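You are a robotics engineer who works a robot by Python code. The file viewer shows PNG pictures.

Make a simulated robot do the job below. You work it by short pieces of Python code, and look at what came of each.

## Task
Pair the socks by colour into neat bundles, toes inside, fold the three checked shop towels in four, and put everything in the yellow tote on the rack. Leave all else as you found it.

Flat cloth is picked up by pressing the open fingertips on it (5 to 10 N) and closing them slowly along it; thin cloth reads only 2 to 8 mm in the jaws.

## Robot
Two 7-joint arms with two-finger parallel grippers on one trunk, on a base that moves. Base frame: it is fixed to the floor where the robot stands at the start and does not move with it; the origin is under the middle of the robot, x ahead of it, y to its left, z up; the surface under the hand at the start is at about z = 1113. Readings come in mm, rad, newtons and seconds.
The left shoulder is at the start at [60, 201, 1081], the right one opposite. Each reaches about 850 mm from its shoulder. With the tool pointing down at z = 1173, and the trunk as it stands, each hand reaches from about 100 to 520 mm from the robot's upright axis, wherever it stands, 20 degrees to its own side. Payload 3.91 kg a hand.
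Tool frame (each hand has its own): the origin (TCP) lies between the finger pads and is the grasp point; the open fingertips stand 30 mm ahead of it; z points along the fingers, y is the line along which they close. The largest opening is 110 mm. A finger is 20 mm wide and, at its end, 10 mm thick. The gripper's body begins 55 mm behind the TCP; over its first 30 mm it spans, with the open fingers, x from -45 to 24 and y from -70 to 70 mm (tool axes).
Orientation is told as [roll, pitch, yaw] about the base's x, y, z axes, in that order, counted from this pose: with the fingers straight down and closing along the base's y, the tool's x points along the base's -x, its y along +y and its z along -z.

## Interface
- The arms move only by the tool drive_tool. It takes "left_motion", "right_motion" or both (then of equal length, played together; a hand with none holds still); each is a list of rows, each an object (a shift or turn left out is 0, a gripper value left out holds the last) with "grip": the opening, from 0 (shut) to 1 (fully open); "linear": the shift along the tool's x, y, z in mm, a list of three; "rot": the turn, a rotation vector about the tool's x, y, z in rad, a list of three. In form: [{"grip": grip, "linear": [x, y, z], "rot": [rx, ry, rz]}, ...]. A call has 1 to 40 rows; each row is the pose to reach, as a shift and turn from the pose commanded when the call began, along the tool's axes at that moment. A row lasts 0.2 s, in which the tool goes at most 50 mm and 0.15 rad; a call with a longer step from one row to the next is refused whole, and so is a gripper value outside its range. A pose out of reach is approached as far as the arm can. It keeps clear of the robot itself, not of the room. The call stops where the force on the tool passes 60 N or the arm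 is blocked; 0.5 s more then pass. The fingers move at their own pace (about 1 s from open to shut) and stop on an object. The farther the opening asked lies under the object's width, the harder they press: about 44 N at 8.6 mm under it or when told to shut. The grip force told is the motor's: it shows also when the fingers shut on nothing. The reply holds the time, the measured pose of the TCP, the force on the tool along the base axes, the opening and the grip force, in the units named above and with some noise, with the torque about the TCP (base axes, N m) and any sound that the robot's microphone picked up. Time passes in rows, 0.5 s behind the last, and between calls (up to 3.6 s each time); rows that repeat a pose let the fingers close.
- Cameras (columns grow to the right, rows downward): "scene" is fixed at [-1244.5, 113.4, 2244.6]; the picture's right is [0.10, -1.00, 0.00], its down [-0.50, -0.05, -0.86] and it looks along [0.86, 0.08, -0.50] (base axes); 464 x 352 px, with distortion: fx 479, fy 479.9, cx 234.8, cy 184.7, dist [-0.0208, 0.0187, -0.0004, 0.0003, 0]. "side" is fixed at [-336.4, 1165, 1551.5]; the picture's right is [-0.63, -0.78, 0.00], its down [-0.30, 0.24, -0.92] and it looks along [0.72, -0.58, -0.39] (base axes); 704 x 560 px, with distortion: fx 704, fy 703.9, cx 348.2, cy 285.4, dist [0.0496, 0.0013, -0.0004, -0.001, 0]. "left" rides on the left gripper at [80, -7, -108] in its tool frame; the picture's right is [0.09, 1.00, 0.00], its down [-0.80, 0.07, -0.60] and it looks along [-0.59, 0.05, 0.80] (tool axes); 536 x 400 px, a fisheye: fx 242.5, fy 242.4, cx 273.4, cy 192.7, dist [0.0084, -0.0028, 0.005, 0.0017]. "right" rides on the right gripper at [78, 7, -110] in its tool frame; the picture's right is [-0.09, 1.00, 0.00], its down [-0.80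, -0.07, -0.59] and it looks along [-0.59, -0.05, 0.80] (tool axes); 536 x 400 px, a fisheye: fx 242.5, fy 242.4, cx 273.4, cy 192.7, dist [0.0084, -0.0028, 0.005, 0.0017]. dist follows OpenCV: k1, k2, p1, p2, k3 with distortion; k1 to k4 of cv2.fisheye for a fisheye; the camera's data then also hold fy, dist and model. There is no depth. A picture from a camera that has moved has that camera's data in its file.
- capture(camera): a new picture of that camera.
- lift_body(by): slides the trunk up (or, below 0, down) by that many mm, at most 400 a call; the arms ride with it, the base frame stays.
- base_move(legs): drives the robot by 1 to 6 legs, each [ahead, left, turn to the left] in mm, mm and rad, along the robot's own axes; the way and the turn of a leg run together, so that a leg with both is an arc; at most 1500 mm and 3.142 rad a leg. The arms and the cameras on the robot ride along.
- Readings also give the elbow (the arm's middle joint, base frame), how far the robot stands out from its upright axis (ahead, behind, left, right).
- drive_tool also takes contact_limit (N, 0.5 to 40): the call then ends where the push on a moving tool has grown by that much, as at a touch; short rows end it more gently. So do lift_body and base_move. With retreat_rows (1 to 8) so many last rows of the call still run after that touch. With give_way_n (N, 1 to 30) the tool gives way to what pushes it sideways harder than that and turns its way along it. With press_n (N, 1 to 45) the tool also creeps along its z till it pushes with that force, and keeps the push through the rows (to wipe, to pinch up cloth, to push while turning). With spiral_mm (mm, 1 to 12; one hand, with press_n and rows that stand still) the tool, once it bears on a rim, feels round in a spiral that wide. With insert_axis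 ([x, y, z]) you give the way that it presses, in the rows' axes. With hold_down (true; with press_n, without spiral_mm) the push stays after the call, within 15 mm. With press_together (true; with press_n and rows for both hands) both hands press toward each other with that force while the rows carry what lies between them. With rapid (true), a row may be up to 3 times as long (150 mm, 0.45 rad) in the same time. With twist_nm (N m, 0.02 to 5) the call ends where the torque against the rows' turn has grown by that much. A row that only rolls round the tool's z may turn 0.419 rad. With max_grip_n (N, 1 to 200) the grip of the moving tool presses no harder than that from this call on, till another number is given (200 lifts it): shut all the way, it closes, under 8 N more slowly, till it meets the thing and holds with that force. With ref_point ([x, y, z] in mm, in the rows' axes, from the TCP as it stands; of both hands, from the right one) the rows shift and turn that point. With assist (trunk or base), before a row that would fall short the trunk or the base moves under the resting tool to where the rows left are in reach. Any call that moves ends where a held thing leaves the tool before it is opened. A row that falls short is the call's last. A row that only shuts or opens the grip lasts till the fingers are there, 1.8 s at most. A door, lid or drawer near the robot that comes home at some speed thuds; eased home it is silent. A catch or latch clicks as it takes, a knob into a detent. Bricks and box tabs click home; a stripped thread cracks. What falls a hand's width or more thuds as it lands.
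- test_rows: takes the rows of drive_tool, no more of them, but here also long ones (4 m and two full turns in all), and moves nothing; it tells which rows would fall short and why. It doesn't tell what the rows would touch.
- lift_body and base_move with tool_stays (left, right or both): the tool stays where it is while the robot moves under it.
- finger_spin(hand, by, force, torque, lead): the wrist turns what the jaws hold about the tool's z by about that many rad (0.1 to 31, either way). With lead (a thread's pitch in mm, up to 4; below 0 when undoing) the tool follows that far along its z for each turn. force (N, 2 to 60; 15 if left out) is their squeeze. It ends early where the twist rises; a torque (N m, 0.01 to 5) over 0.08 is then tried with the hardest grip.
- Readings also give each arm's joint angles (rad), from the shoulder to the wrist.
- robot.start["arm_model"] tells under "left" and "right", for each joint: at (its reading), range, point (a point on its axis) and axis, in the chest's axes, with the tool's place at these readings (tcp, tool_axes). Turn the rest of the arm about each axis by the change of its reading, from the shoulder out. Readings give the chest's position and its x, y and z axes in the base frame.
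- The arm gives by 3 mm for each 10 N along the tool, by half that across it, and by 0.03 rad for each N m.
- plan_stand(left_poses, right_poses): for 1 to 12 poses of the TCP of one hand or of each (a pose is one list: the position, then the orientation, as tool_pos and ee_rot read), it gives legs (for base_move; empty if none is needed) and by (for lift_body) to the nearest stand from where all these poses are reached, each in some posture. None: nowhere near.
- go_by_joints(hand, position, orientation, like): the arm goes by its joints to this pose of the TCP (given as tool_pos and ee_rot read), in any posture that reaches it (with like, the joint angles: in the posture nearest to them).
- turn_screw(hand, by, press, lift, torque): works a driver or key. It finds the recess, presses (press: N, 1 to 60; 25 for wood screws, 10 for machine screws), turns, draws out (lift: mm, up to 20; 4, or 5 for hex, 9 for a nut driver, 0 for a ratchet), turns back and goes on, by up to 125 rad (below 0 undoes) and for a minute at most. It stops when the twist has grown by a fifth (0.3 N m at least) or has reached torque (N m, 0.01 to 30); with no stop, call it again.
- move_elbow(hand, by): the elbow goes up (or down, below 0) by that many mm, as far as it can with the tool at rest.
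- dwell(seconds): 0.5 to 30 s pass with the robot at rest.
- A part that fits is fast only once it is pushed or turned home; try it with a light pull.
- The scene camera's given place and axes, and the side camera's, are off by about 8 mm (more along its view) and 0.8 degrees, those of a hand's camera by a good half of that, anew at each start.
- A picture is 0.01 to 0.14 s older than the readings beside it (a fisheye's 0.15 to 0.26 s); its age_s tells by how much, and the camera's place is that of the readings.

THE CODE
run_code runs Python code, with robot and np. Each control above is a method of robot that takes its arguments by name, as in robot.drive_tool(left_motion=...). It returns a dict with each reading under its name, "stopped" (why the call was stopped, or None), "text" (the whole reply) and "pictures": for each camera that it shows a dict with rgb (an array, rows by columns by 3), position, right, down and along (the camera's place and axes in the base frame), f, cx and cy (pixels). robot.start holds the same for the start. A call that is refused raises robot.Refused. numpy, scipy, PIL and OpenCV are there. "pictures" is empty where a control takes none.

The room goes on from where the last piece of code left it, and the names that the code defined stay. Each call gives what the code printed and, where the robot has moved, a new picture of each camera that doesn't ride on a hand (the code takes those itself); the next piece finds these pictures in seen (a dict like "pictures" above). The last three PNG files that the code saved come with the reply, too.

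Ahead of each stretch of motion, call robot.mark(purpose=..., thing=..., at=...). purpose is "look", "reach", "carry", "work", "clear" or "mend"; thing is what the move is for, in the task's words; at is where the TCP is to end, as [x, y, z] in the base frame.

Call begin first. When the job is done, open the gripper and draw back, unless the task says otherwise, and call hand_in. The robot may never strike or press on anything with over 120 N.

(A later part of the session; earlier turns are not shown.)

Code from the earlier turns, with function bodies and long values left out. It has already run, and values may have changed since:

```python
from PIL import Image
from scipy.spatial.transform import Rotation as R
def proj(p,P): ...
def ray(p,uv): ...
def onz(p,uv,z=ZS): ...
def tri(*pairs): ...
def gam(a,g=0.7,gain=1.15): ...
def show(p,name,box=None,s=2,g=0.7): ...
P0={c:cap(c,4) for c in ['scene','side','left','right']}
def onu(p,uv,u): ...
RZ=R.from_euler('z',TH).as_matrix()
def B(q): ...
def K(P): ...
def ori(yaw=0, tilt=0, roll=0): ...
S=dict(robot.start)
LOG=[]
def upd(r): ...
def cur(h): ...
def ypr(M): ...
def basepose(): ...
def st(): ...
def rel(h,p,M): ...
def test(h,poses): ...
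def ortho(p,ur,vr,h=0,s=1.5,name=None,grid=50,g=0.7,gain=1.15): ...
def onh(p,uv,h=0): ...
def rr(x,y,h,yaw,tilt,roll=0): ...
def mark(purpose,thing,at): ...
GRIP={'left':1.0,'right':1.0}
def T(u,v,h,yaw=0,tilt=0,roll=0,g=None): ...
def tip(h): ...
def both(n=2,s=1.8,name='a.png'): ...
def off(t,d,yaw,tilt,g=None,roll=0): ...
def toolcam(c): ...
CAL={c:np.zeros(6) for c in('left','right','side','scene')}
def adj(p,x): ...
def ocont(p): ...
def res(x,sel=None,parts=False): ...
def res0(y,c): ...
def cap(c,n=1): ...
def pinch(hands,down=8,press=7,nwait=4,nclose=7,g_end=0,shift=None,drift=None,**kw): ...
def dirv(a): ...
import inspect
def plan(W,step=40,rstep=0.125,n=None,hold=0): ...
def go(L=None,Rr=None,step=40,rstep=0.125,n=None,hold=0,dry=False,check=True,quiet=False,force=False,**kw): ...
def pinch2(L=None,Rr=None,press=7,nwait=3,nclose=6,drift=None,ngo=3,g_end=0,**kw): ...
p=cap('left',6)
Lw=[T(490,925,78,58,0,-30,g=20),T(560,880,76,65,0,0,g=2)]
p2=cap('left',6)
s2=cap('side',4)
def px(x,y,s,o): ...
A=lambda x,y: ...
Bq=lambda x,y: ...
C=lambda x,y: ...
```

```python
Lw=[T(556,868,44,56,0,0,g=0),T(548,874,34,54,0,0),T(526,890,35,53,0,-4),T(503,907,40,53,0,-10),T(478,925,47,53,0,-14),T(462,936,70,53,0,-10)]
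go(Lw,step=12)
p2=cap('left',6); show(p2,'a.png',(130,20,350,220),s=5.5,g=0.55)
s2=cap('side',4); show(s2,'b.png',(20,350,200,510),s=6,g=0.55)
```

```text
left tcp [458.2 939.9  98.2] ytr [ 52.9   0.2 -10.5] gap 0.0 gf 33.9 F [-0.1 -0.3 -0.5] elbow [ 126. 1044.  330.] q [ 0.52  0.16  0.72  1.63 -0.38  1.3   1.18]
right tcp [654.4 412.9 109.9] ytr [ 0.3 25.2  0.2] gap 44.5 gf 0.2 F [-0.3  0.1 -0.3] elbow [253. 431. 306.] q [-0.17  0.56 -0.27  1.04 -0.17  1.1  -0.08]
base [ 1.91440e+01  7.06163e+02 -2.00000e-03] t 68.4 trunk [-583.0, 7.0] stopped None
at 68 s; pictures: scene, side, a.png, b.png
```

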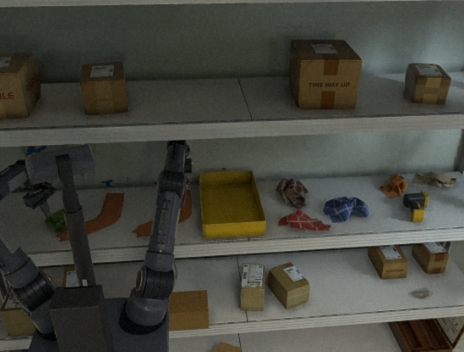

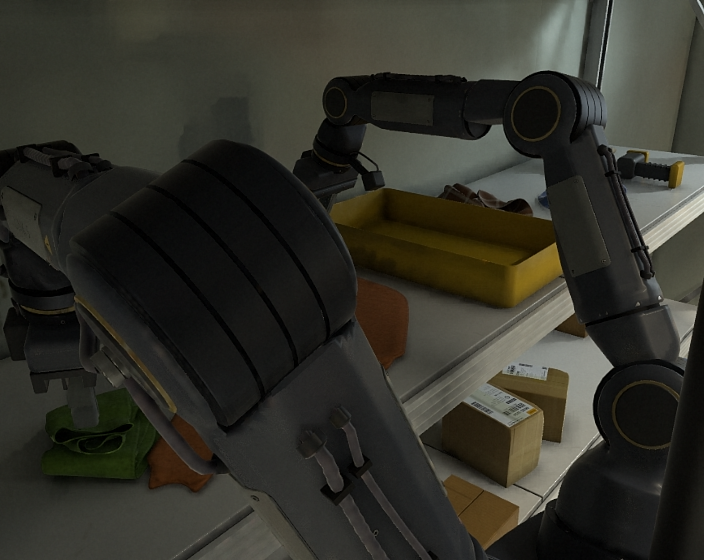

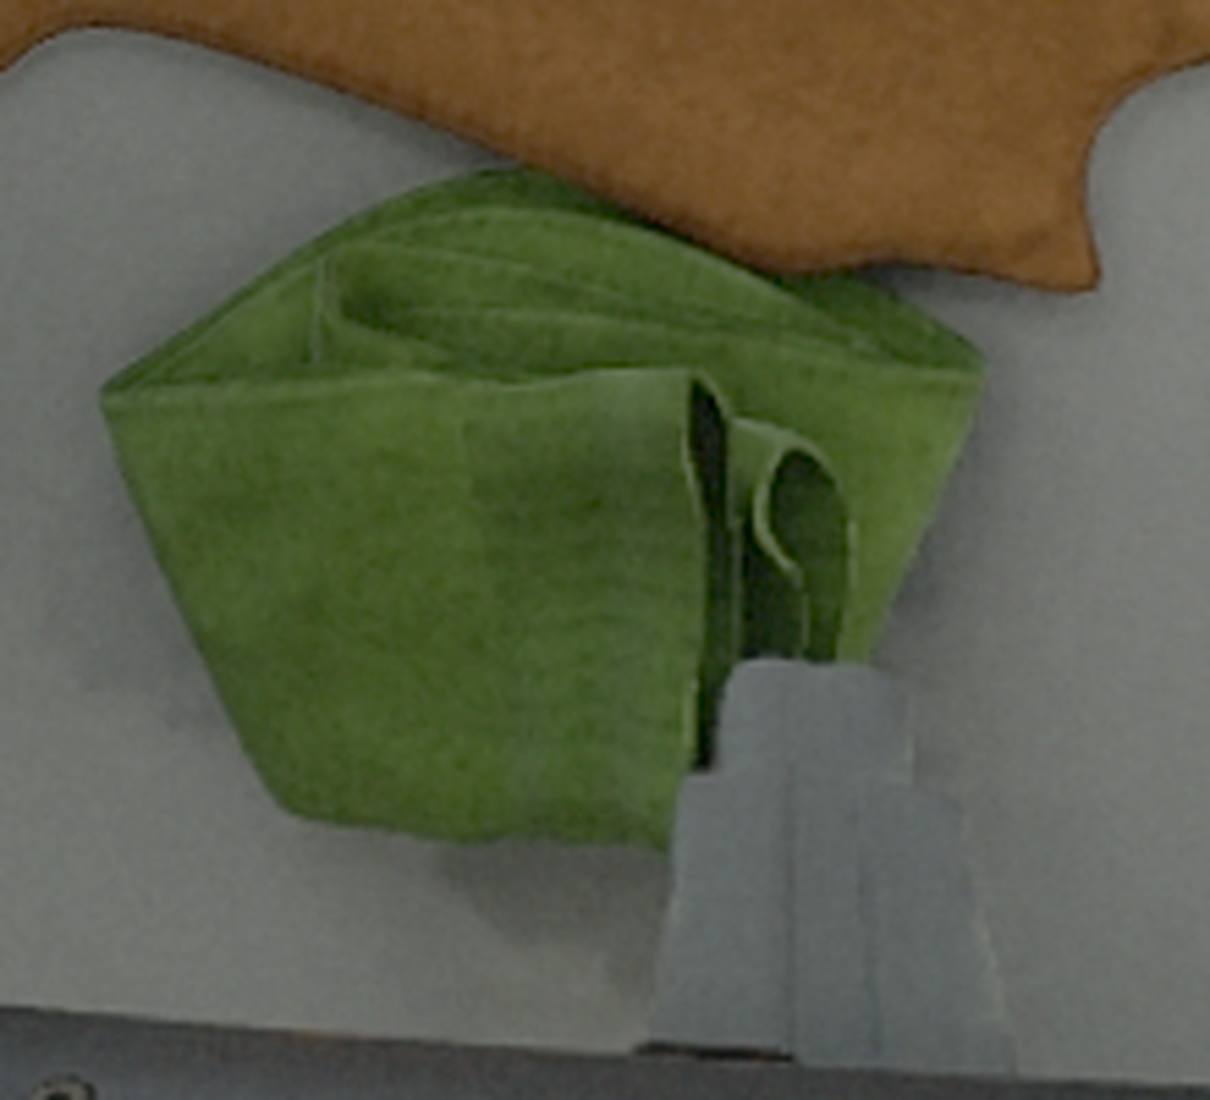

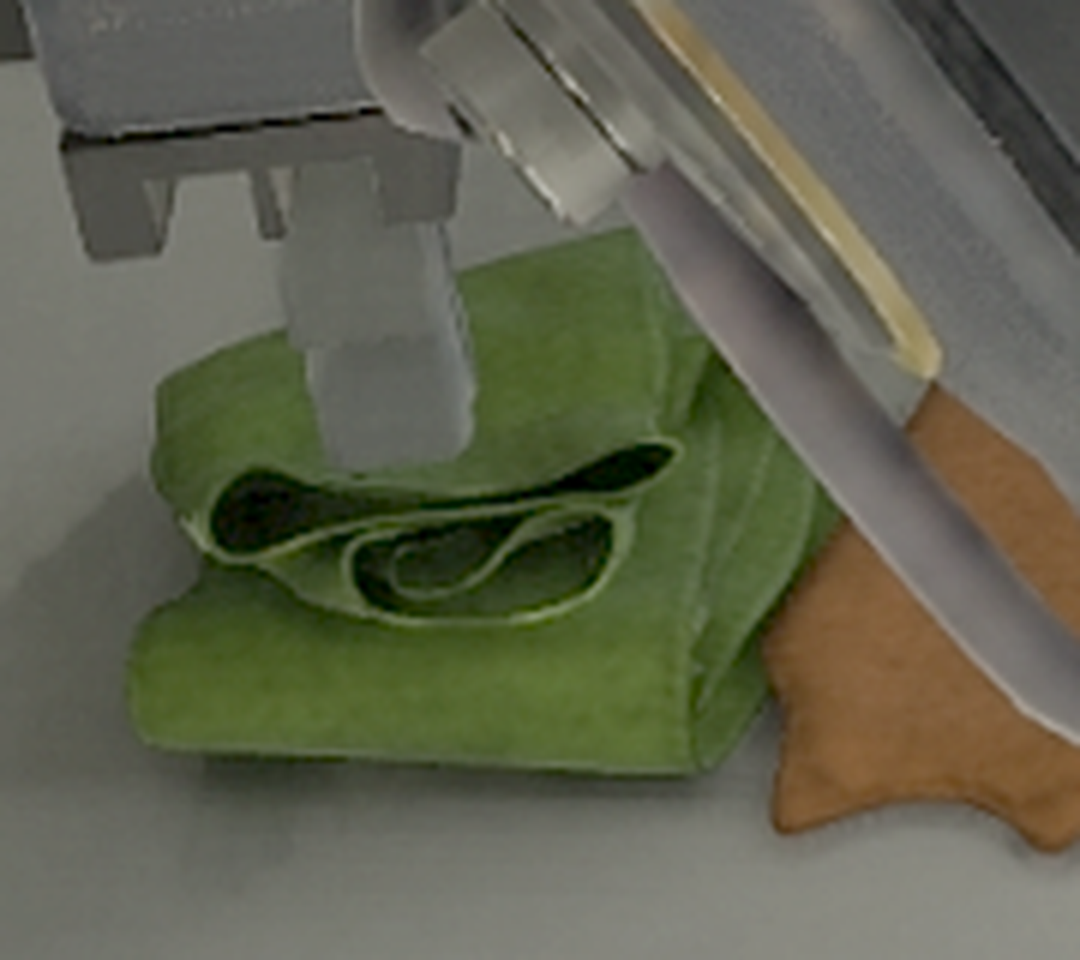

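```python
a=adj(P0['side'],CAL['side']); l0=adj(P0['left'],CAL['left']); r0=adj(P0['right'],CAL['right']); sc2=cap('scene',4)
for hh in (70,80):
    ims=[np.array(ortho(q,(280,790),(30,400),h=hh,s=1.3,grid=50)) for q in (a,l0,r0,sc2)]
    Image.fromarray(np.hstack(ims)).save('a.png' if hh==70 else 'b.png')
ortho(p2,(400,620),(800,1000),h=15,s=3.5,grid=20,name='c.png',g=0.55)
```

```text
at 68 s; pictures: a.png, b.png, c.png
```

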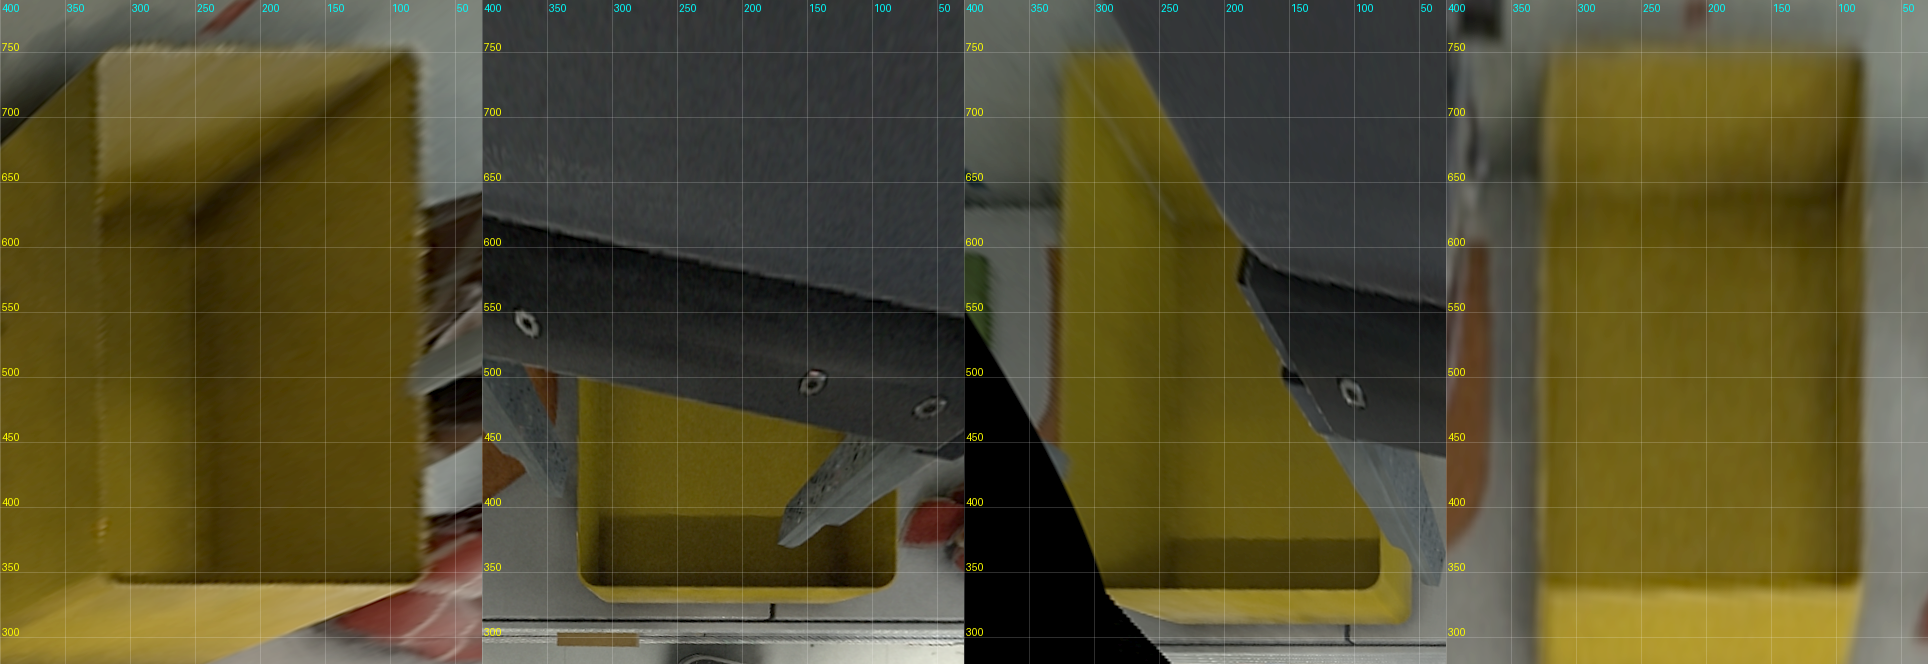

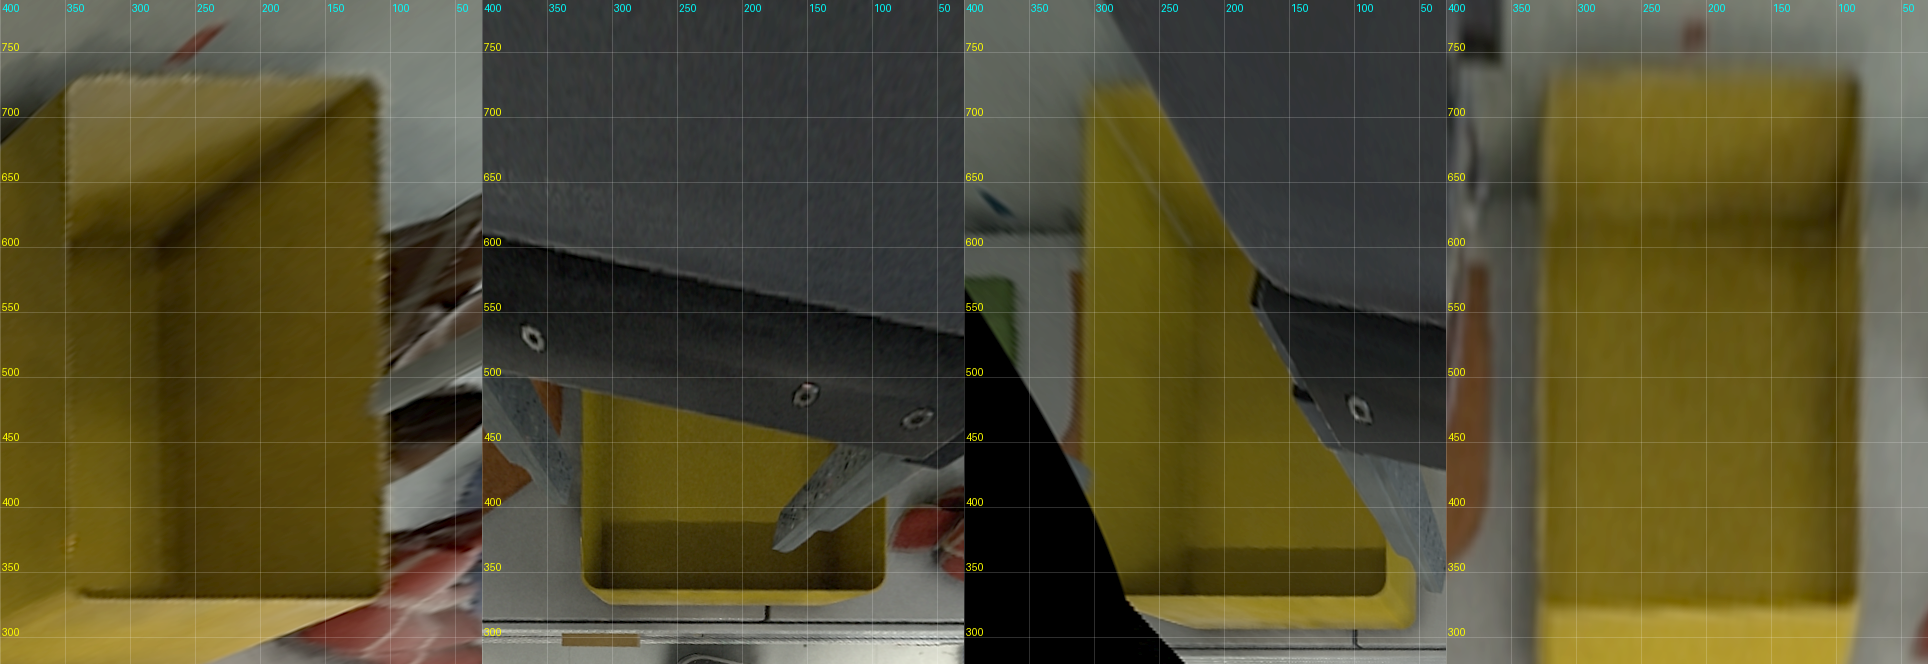

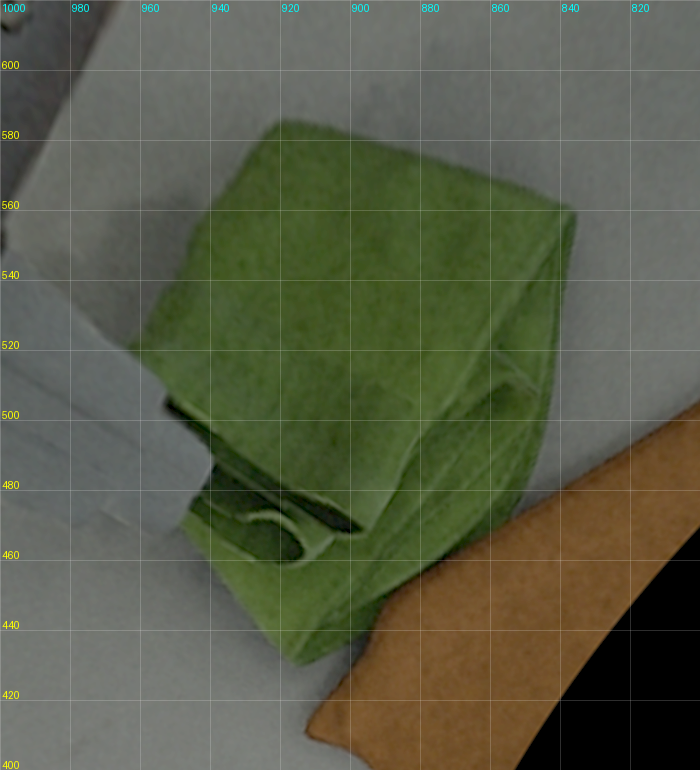

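```python
TOTE=(78,328)
Lw=[T(420,1000,90,30,0,0,g=20),T(345,1080,100,-10,0,0,g=44)]
Rw=[T(590,650,105,-15,15,g=90),T(526,891,66,-31,0,g=110)]
mark('reach','green sock bundle',Rw[-1][0])
go(Lw,Rw)
p=cap('right',3); show(p,'a.png',None,s=2,g=0.6)
ortho(p,(400,620),(800,1000),h=15,s=3.5,grid=20,name='c.png',g=0.55)
```

```text
NOT RUN: right hand would fall short: row 16 (row 16: joint 4, 6 at its end (1 is at the shoulder); short by 9.0 mm and 0.017 rad; no clear posture reaches the last pose from here; it does with the base 71.0 mm ahead and 71.0 to the left; it does with the tool turned by [0.489, -0.175, 0.0] rad about the base axes; with assist the robot looks for a place from which the rows are in reach)
Traceback (most recent call last):
  File "code34", line 6, in <module>
    go(Lw,Rw)
    ~~^^^^^^^
  File "code20", line 57, in go
    if 'every row is in reach' not in t or 'short' in t: print('NOT RUN:',t); raise RuntimeError('reach')
                                                                              ^^^^^^^^^^^^^^^^^^^^^^^^^^^
RuntimeError: reach
at 68 s; pictures: scene, side
```

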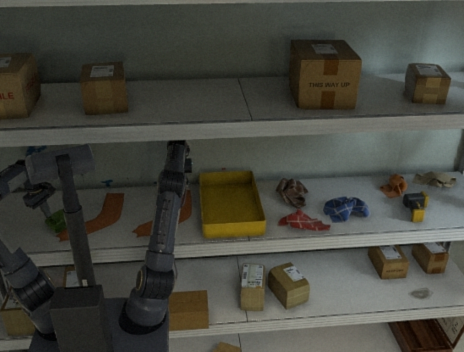

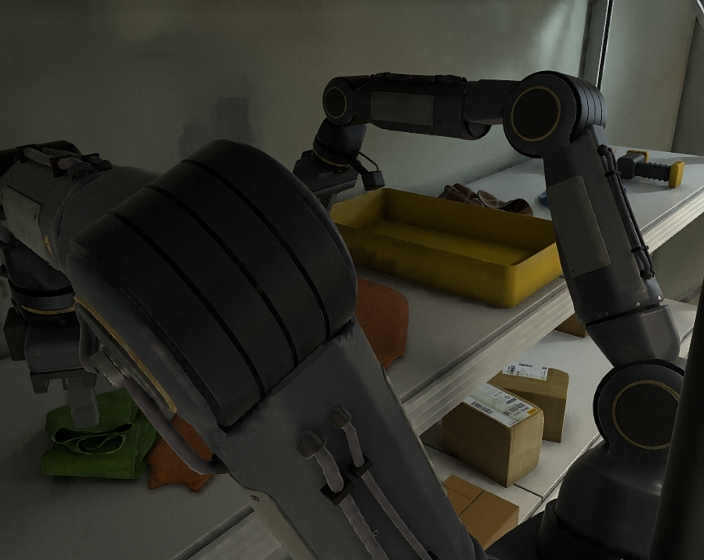

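```python
Rw=[T(570,650,105,-15,12,8,g=90),T(524,888,62,-31,0,7,g=110)]
print(test('right',[Rw[0][:2],Rw[1][:2],T(526,891,2,-31,0,0)[:2]]))
go(Lw,Rw)
p=cap('right',3); show(p,'a.png',None,s=2,g=0.6)
ortho(p,(400,620),(800,1000),h=15,s=3.5,grid=20,name='c.png',g=0.55)
```

```text
right hand would fall short: row 2 (row 2: the arm would meet the other arm; short by 9.0 mm and 0.017 rad; another posture of the arm reaches the last pose; with assist the robot looks for a place from which the rows are in reach)
left tcp [ 344.9 1080.1  130.5] ytr [-10.   -0.2  -0.2] gap 43.7 gf 0.0 F [-0.1  0.   0.2] elbow [ 46. 986. 353.] q [ 0.82 -0.14  0.52  1.64 -0.26  1.52 -0.48]
right tcp [521.5 884.4  92.4] ytr [-30.8   0.1   7. ] gap 107.4 gf 0.1 F [-0.1  0.2 -0.3] elbow [274. 657. 253.] q [-0.85  1.08 -0.22  0.59 -0.03  1.59  1.26]
base [ 1.91440e+01  7.06163e+02 -2.00000e-03] t 72.7 trunk [-583.0, 7.0] stopped None
at 73 s; pictures: scene, side, a.png, c.png
```

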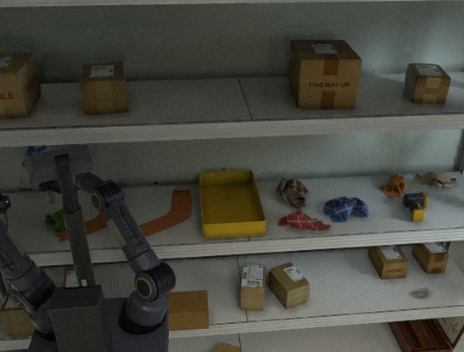

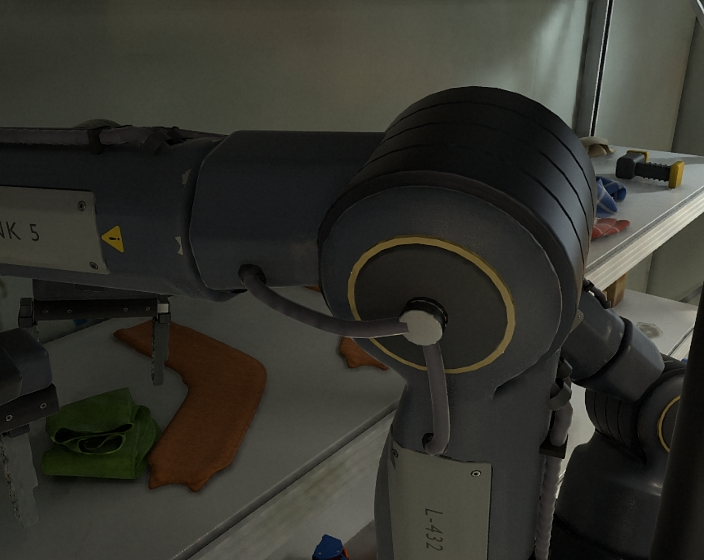

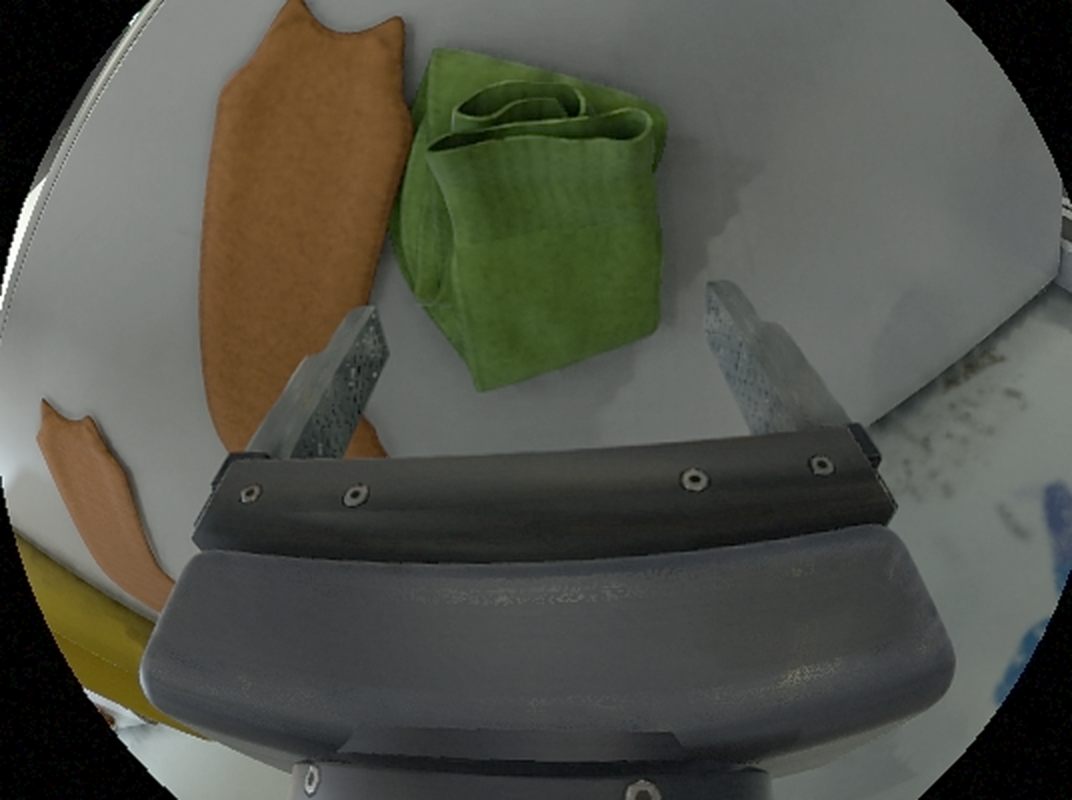

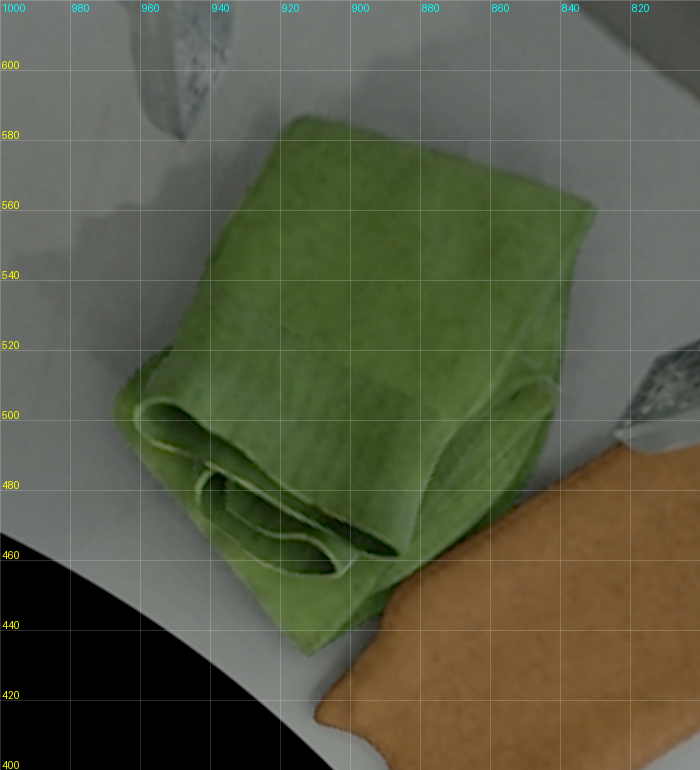

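```python
go(None,[T(522,893,38,-31,0,3),T(522,893,8,-31,0,0),T(522,893,1.8,-31,0,0)],step=14,quiet=True)
print(np.round(np.array(S['right_ft_force'])@RZ,1),tip('right'))
def close_to(h,g,n=7,hold=1,**kw):
    g0=GRIP[h]; ge=g/110.
    rows=[dict(grip=float(g0+(ge-g0)*(i+1)/n)) for i in range(n)]; rows+=[rows[-1]]*hold
    r=upd(robot.drive_tool(**{h+'_motion':rows},**kw)); GRIP[h]=ge; LOG.append(r['text']); return r
close_to('right',44); st()
p=cap('right',3); show(p,'a.png',None,s=2,g=0.6)
show(cap('side',3),'b.png',(0,300,220,510),s=4,g=0.55)
```

```text
[-0.2  0.1  1.4] [522.17856928 893.1232112    2.70006   ]
left tcp [ 344.8 1080.3  130.5] ytr [-10.   -0.2  -0.2] gap 43.7 gf 0.0 F [0.1 0.2 0.1] elbow [ 46. 986. 353.] q [ 0.82 -0.14  0.52  1.64 -0.26  1.52 -0.48]
right tcp [521.7 892.7  32.5] ytr [-31.1  -0.   -0.2] gap 43.4 gf 0.5 F [-0.2 -0.3  2.4] elbow [289. 683. 217.] q [-0.84  1.22 -0.23  0.53 -0.04  1.64  1.28]
base [ 1.91440e+01  7.06163e+02 -2.00000e-03] t 77.7 trunk [-583.0, 7.0] stopped None
at 78 s; pictures: scene, side, a.png, b.png
```

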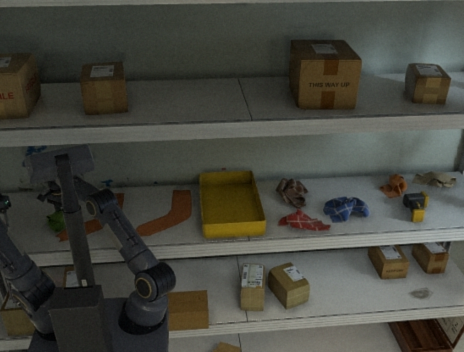

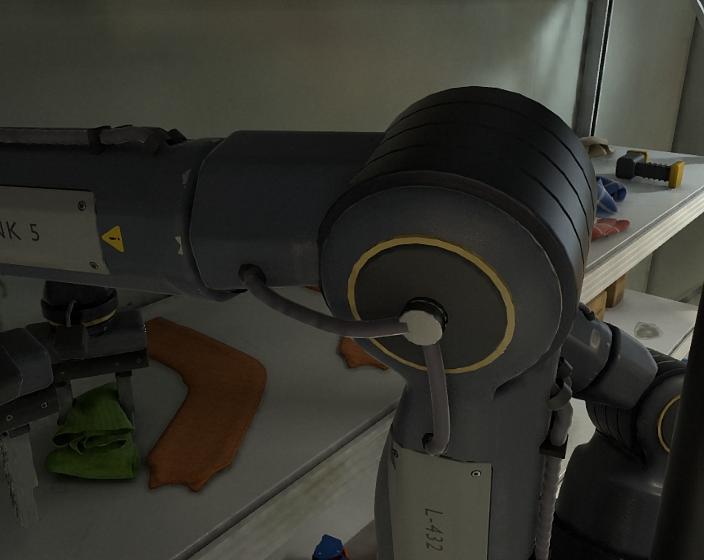

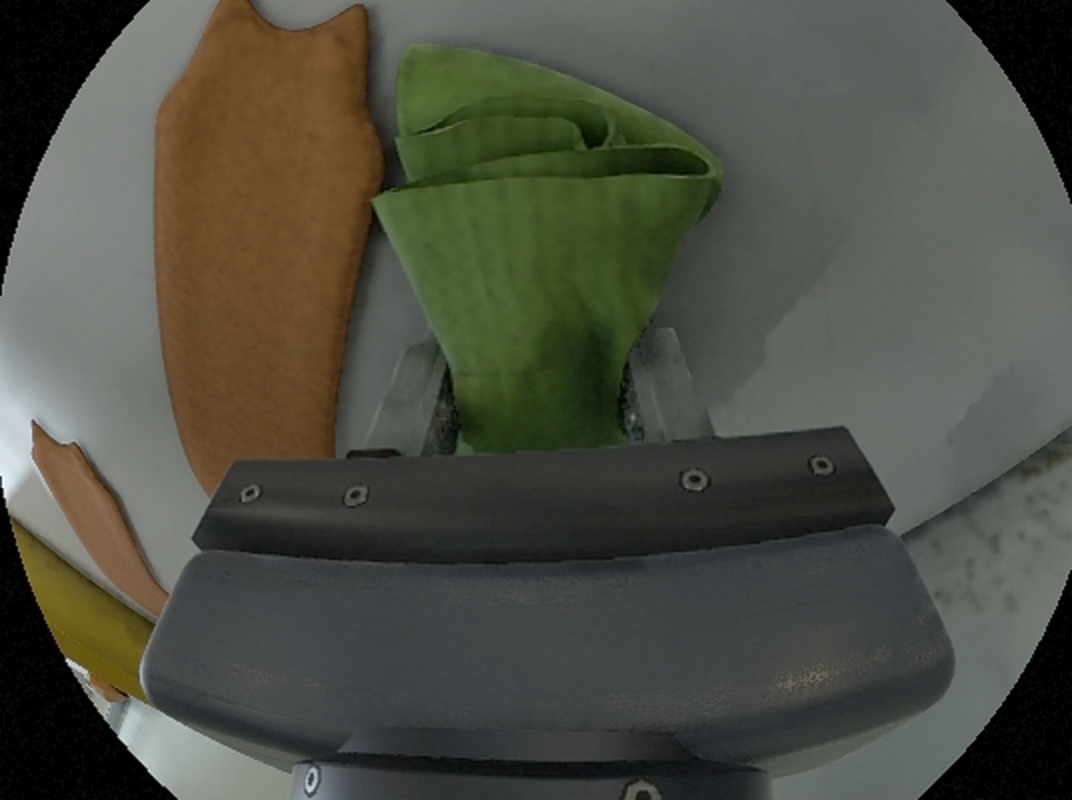

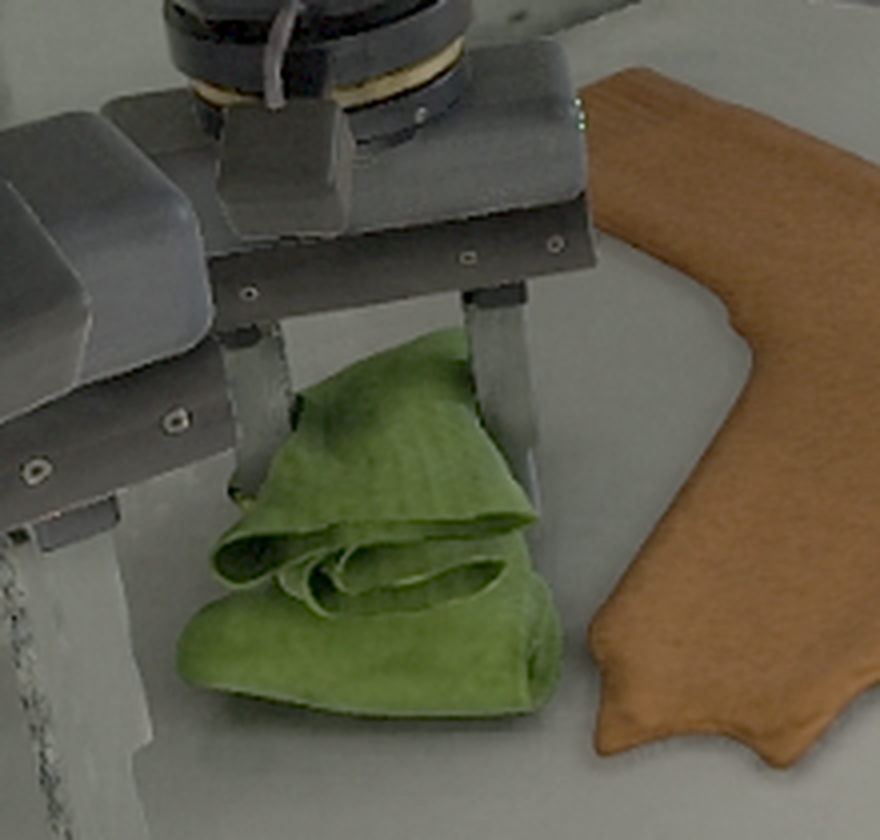

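```python
close_to('right',28,n=3,hold=1); print(S['right_finger_gap'],S['right_gripper_force'])
mark('carry','green sock bundle',(660,140,35))
go(None,[T(518,886,40,-29,0,4),T(505,820,100,-20,3,4)],step=22)
p=cap('right',3); show(p,'a.png',None,s=2,g=0.6)
```

```text
28.1 3.9
left tcp [ 345.  1080.3  130.7] ytr [-10.   -0.2  -0.2] gap 43.7 gf 0.1 F [ 0.1 -0.1 -0.4] elbow [ 46. 986. 353.] q [ 0.82 -0.14  0.52  1.64 -0.26  1.52 -0.48]
right tcp [502.1 818.4 128.4] ytr [-20.4   3.3   4.1] gap 27.8 gf 2.2 F [-0.1  0.1 -0.7] elbow [245. 609. 300.] q [-0.86  0.86 -0.22  0.84 -0.11  1.59  1.04]
base [ 1.91650e+01  7.06261e+02 -2.00000e-03] t 82.0 trunk [-583.0, 7.0] stopped None
at 82 s; pictures: scene, side, a.png
```

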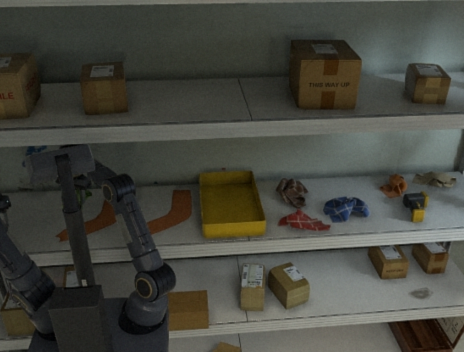

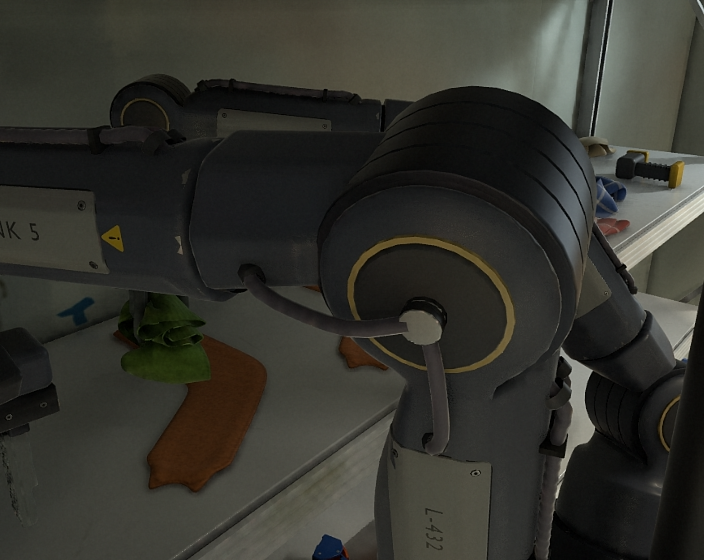

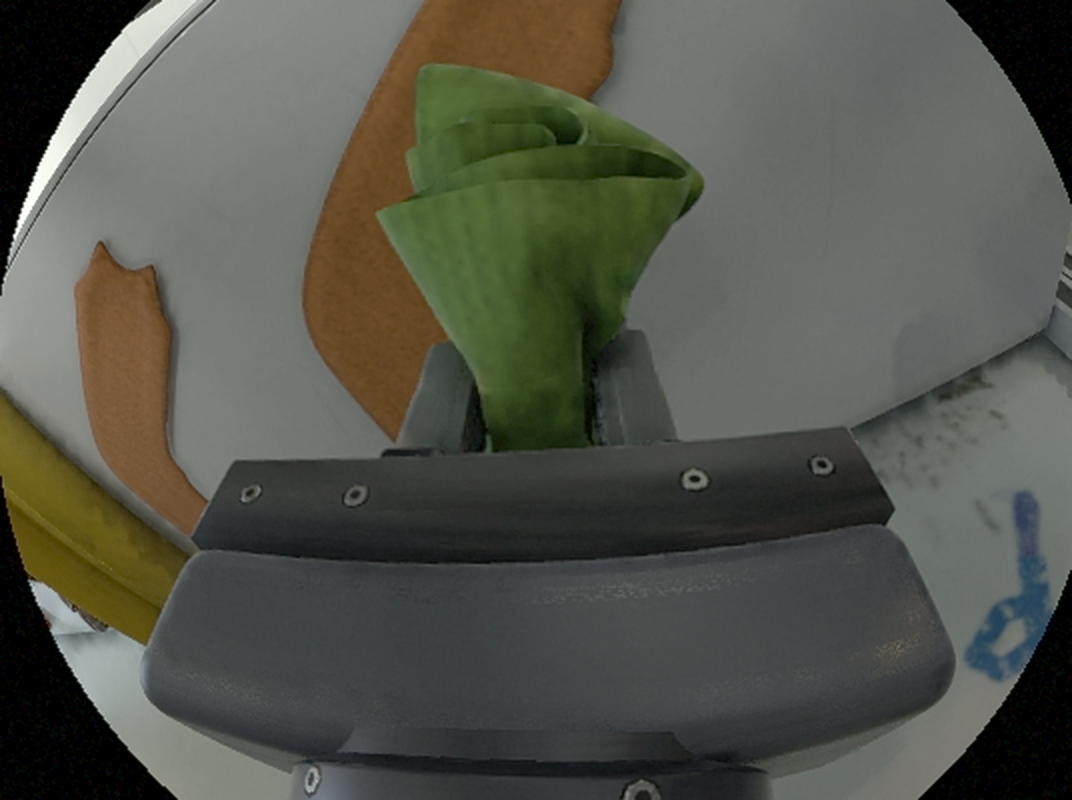

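```python
src=inspect.getsource(plan) if False else None
_plan=plan
def plan(W,step=40,rstep=0.125,n=None,hold=0):
    global TOTE
    keep=TOTE; TOTE=(-1e5,-1e5)
    out=_plan(W,step,rstep,n,hold); TOTE=keep; warn=list(plan.warn)
    for k,rows in out.items():
        p0,M0=cur(k[:-7])
        for rw in rows:
            p=p0+M0@np.array(rw['linear']); M=M0@R.from_rotvec(rw['rot']).as_matrix()
            body=np.array([p+M@np.array([x,y,z]) for x in(-45,24) for y in np.linspace(-72,72,7) for z in(-55,-85,-120)]+[p+M@np.array([x,y,z]) for x in(60,100) for y in(-25,25) for z in(-88,-128)])
            m=(body[:,0]>330)&(body[:,1]>TOTE[0]-8)&(body[:,1]<TOTE[1]+8)
            if m.any() and body[m,2].min()<74: warn.append(('tote',k,np.round(p)))
    if len(warn)>len(plan.warn): print('WARN',warn[-2:])
    plan.warn=warn
    return out
def base_to(u,v,**kw):
    u0,v0,t=basepose(); d=R.from_euler('z',-t).as_matrix()@np.array([u-u0,v-v0,0])
    r=upd(robot.base_move(legs=[[float(d[0]),float(d[1]),float(-t) if abs(t)>0.01 else 0.]],**kw)); print('base',np.round(basepose(),3),r['stopped']); return r
base_to(16,556)
for tl_ in (8,12,16):
    print(tl_,test('right',[T(560,350,115,-8,12)[:2],T(672,146,95,0,18)[:2],T(684,141,6,0,tl_)[:2]]))
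```

```text
base [ 1.34530e+01  5.52567e+02 -2.00000e-03] None
8 every row is in reach
12 every row is in reach
16 every row is in reach
at 84 s; pictures: scene, side
```

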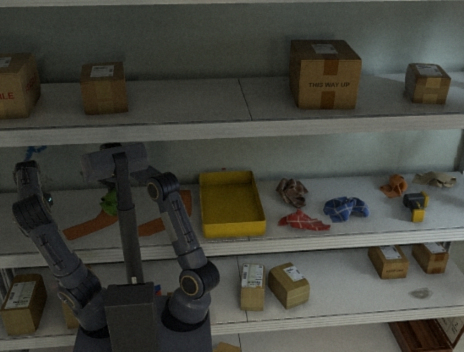

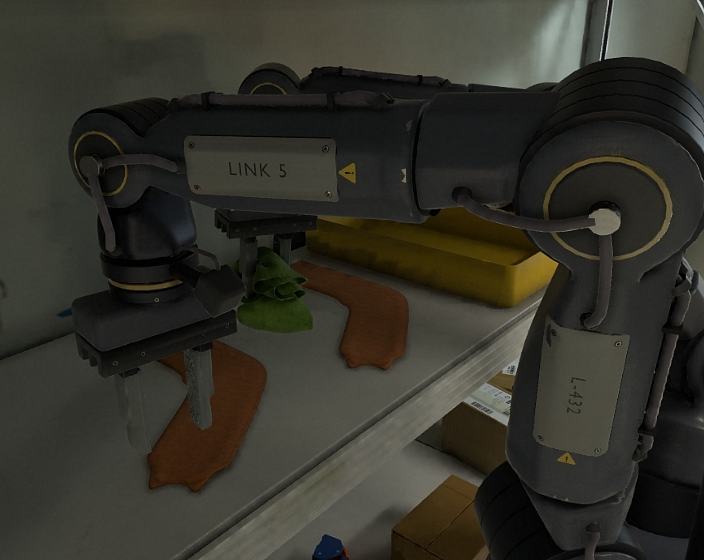

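```python
Rw=[T(560,350,118,-8,10),T(664,156,108,0,16),T(681,142,55,0,11),T(683,141,8,0,8)]
Lw=[T(380,760,85,-30,0),T(416,590,55,-52,0),T(423,555,30,-56,0),T(424.5,552,20,-56.5,0,g=44)]
go(Lw,Rw,step=36)
P18=both()
```

```text
left tcp [424.5 551.9  49.1] ytr [-56.5  -0.    0. ] gap 43.7 gf 0.1 F [-0.1 -0.1  0. ] elbow [288. 834. 279.] q [-0.05  0.68  0.92  1.57 -0.74  1.49  0.14]
right tcp [680.2 139.1  38.8] ytr [0.  7.9 0.1] gap 27.8 gf 2.5 F [0.  0.5 2.9] elbow [368. 242. 155.] q [ 0.2   1.09 -0.25  0.09 -0.07  1.73 -0.34]
base [ 1.33970e+01  5.52783e+02 -2.00000e-03] t 91.7 trunk [-584.0, 6.0] stopped None
at 92 s; pictures: scene, side, a.png
```

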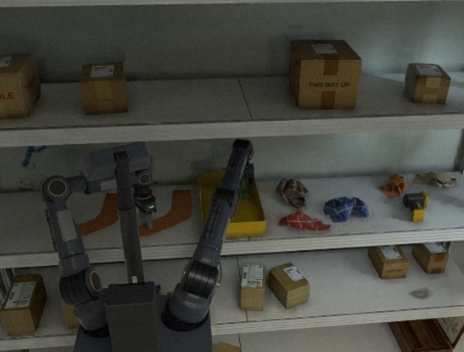

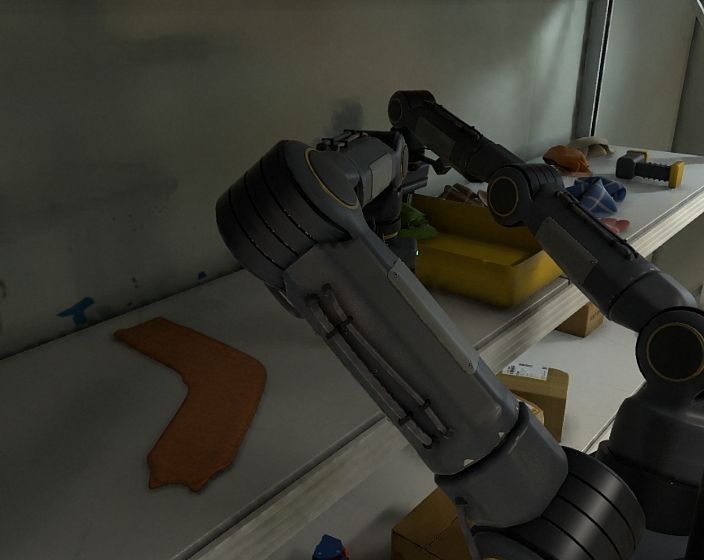

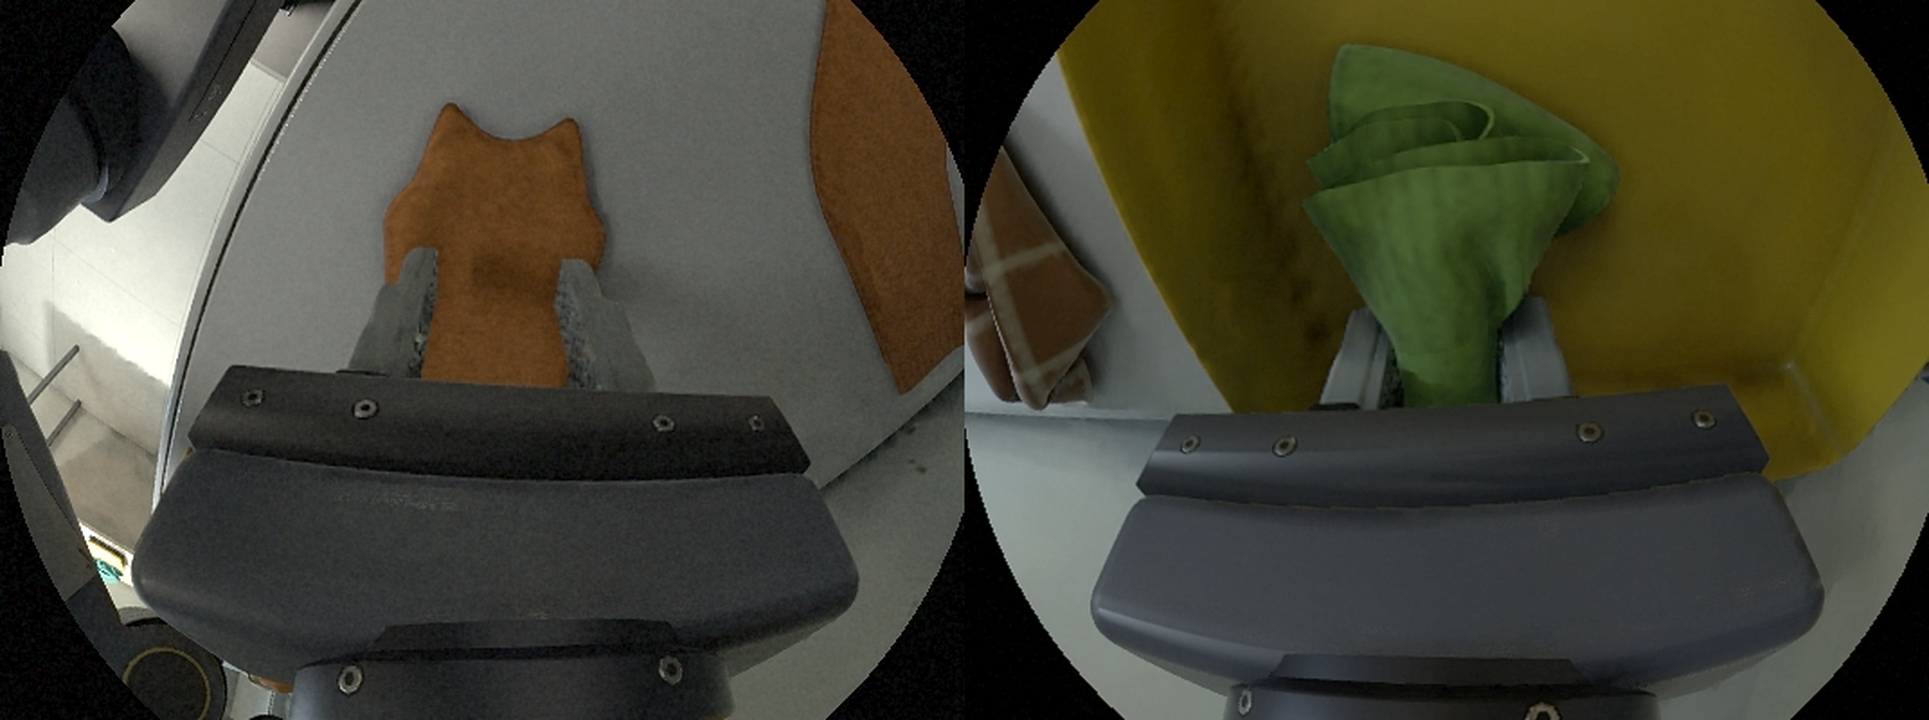

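```python
mark('clear','green sock bundle',(660,160,130))
go(None,[T(683,142,12,0,9,g=50),T(681,145,18,0,10,g=74),T(672,148,70,0,15),T(655,175,104,0,18)],step=20,quiet=True)
p=cap('right',3); show(p,'b.png',None,s=2,g=0.6)
mark('reach','orange sock',(650,412,45))
go(None,[T(650,350,100,0,25,g=52),T(658,408,50,0,28),T(660,412,24,0,28,g=44)],step=36)
P19=both()
```

```text
left tcp [424.1 553.   49.3] ytr [-56.5  -0.    0. ] gap 43.7 gf 0.2 F [-0.2  0.  -0.3] elbow [288. 834. 278.] q [-0.05  0.68  0.92  1.57 -0.74  1.5   0.14]
right tcp [645.6 412.6  50.3] ytr [ 0.  28.  -0.1] gap 44.2 gf 0.1 F [-0.1 -0.1 -0.2] elbow [253. 343. 314.] q [-0.47  0.64 -0.33  1.29 -0.3   0.84  0.31]
base [ 1.33970e+01  5.52783e+02 -2.00000e-03] t 97.5 trunk [-584.0, 6.0] stopped None
at 98 s; pictures: scene, side, b.png, a.png
```

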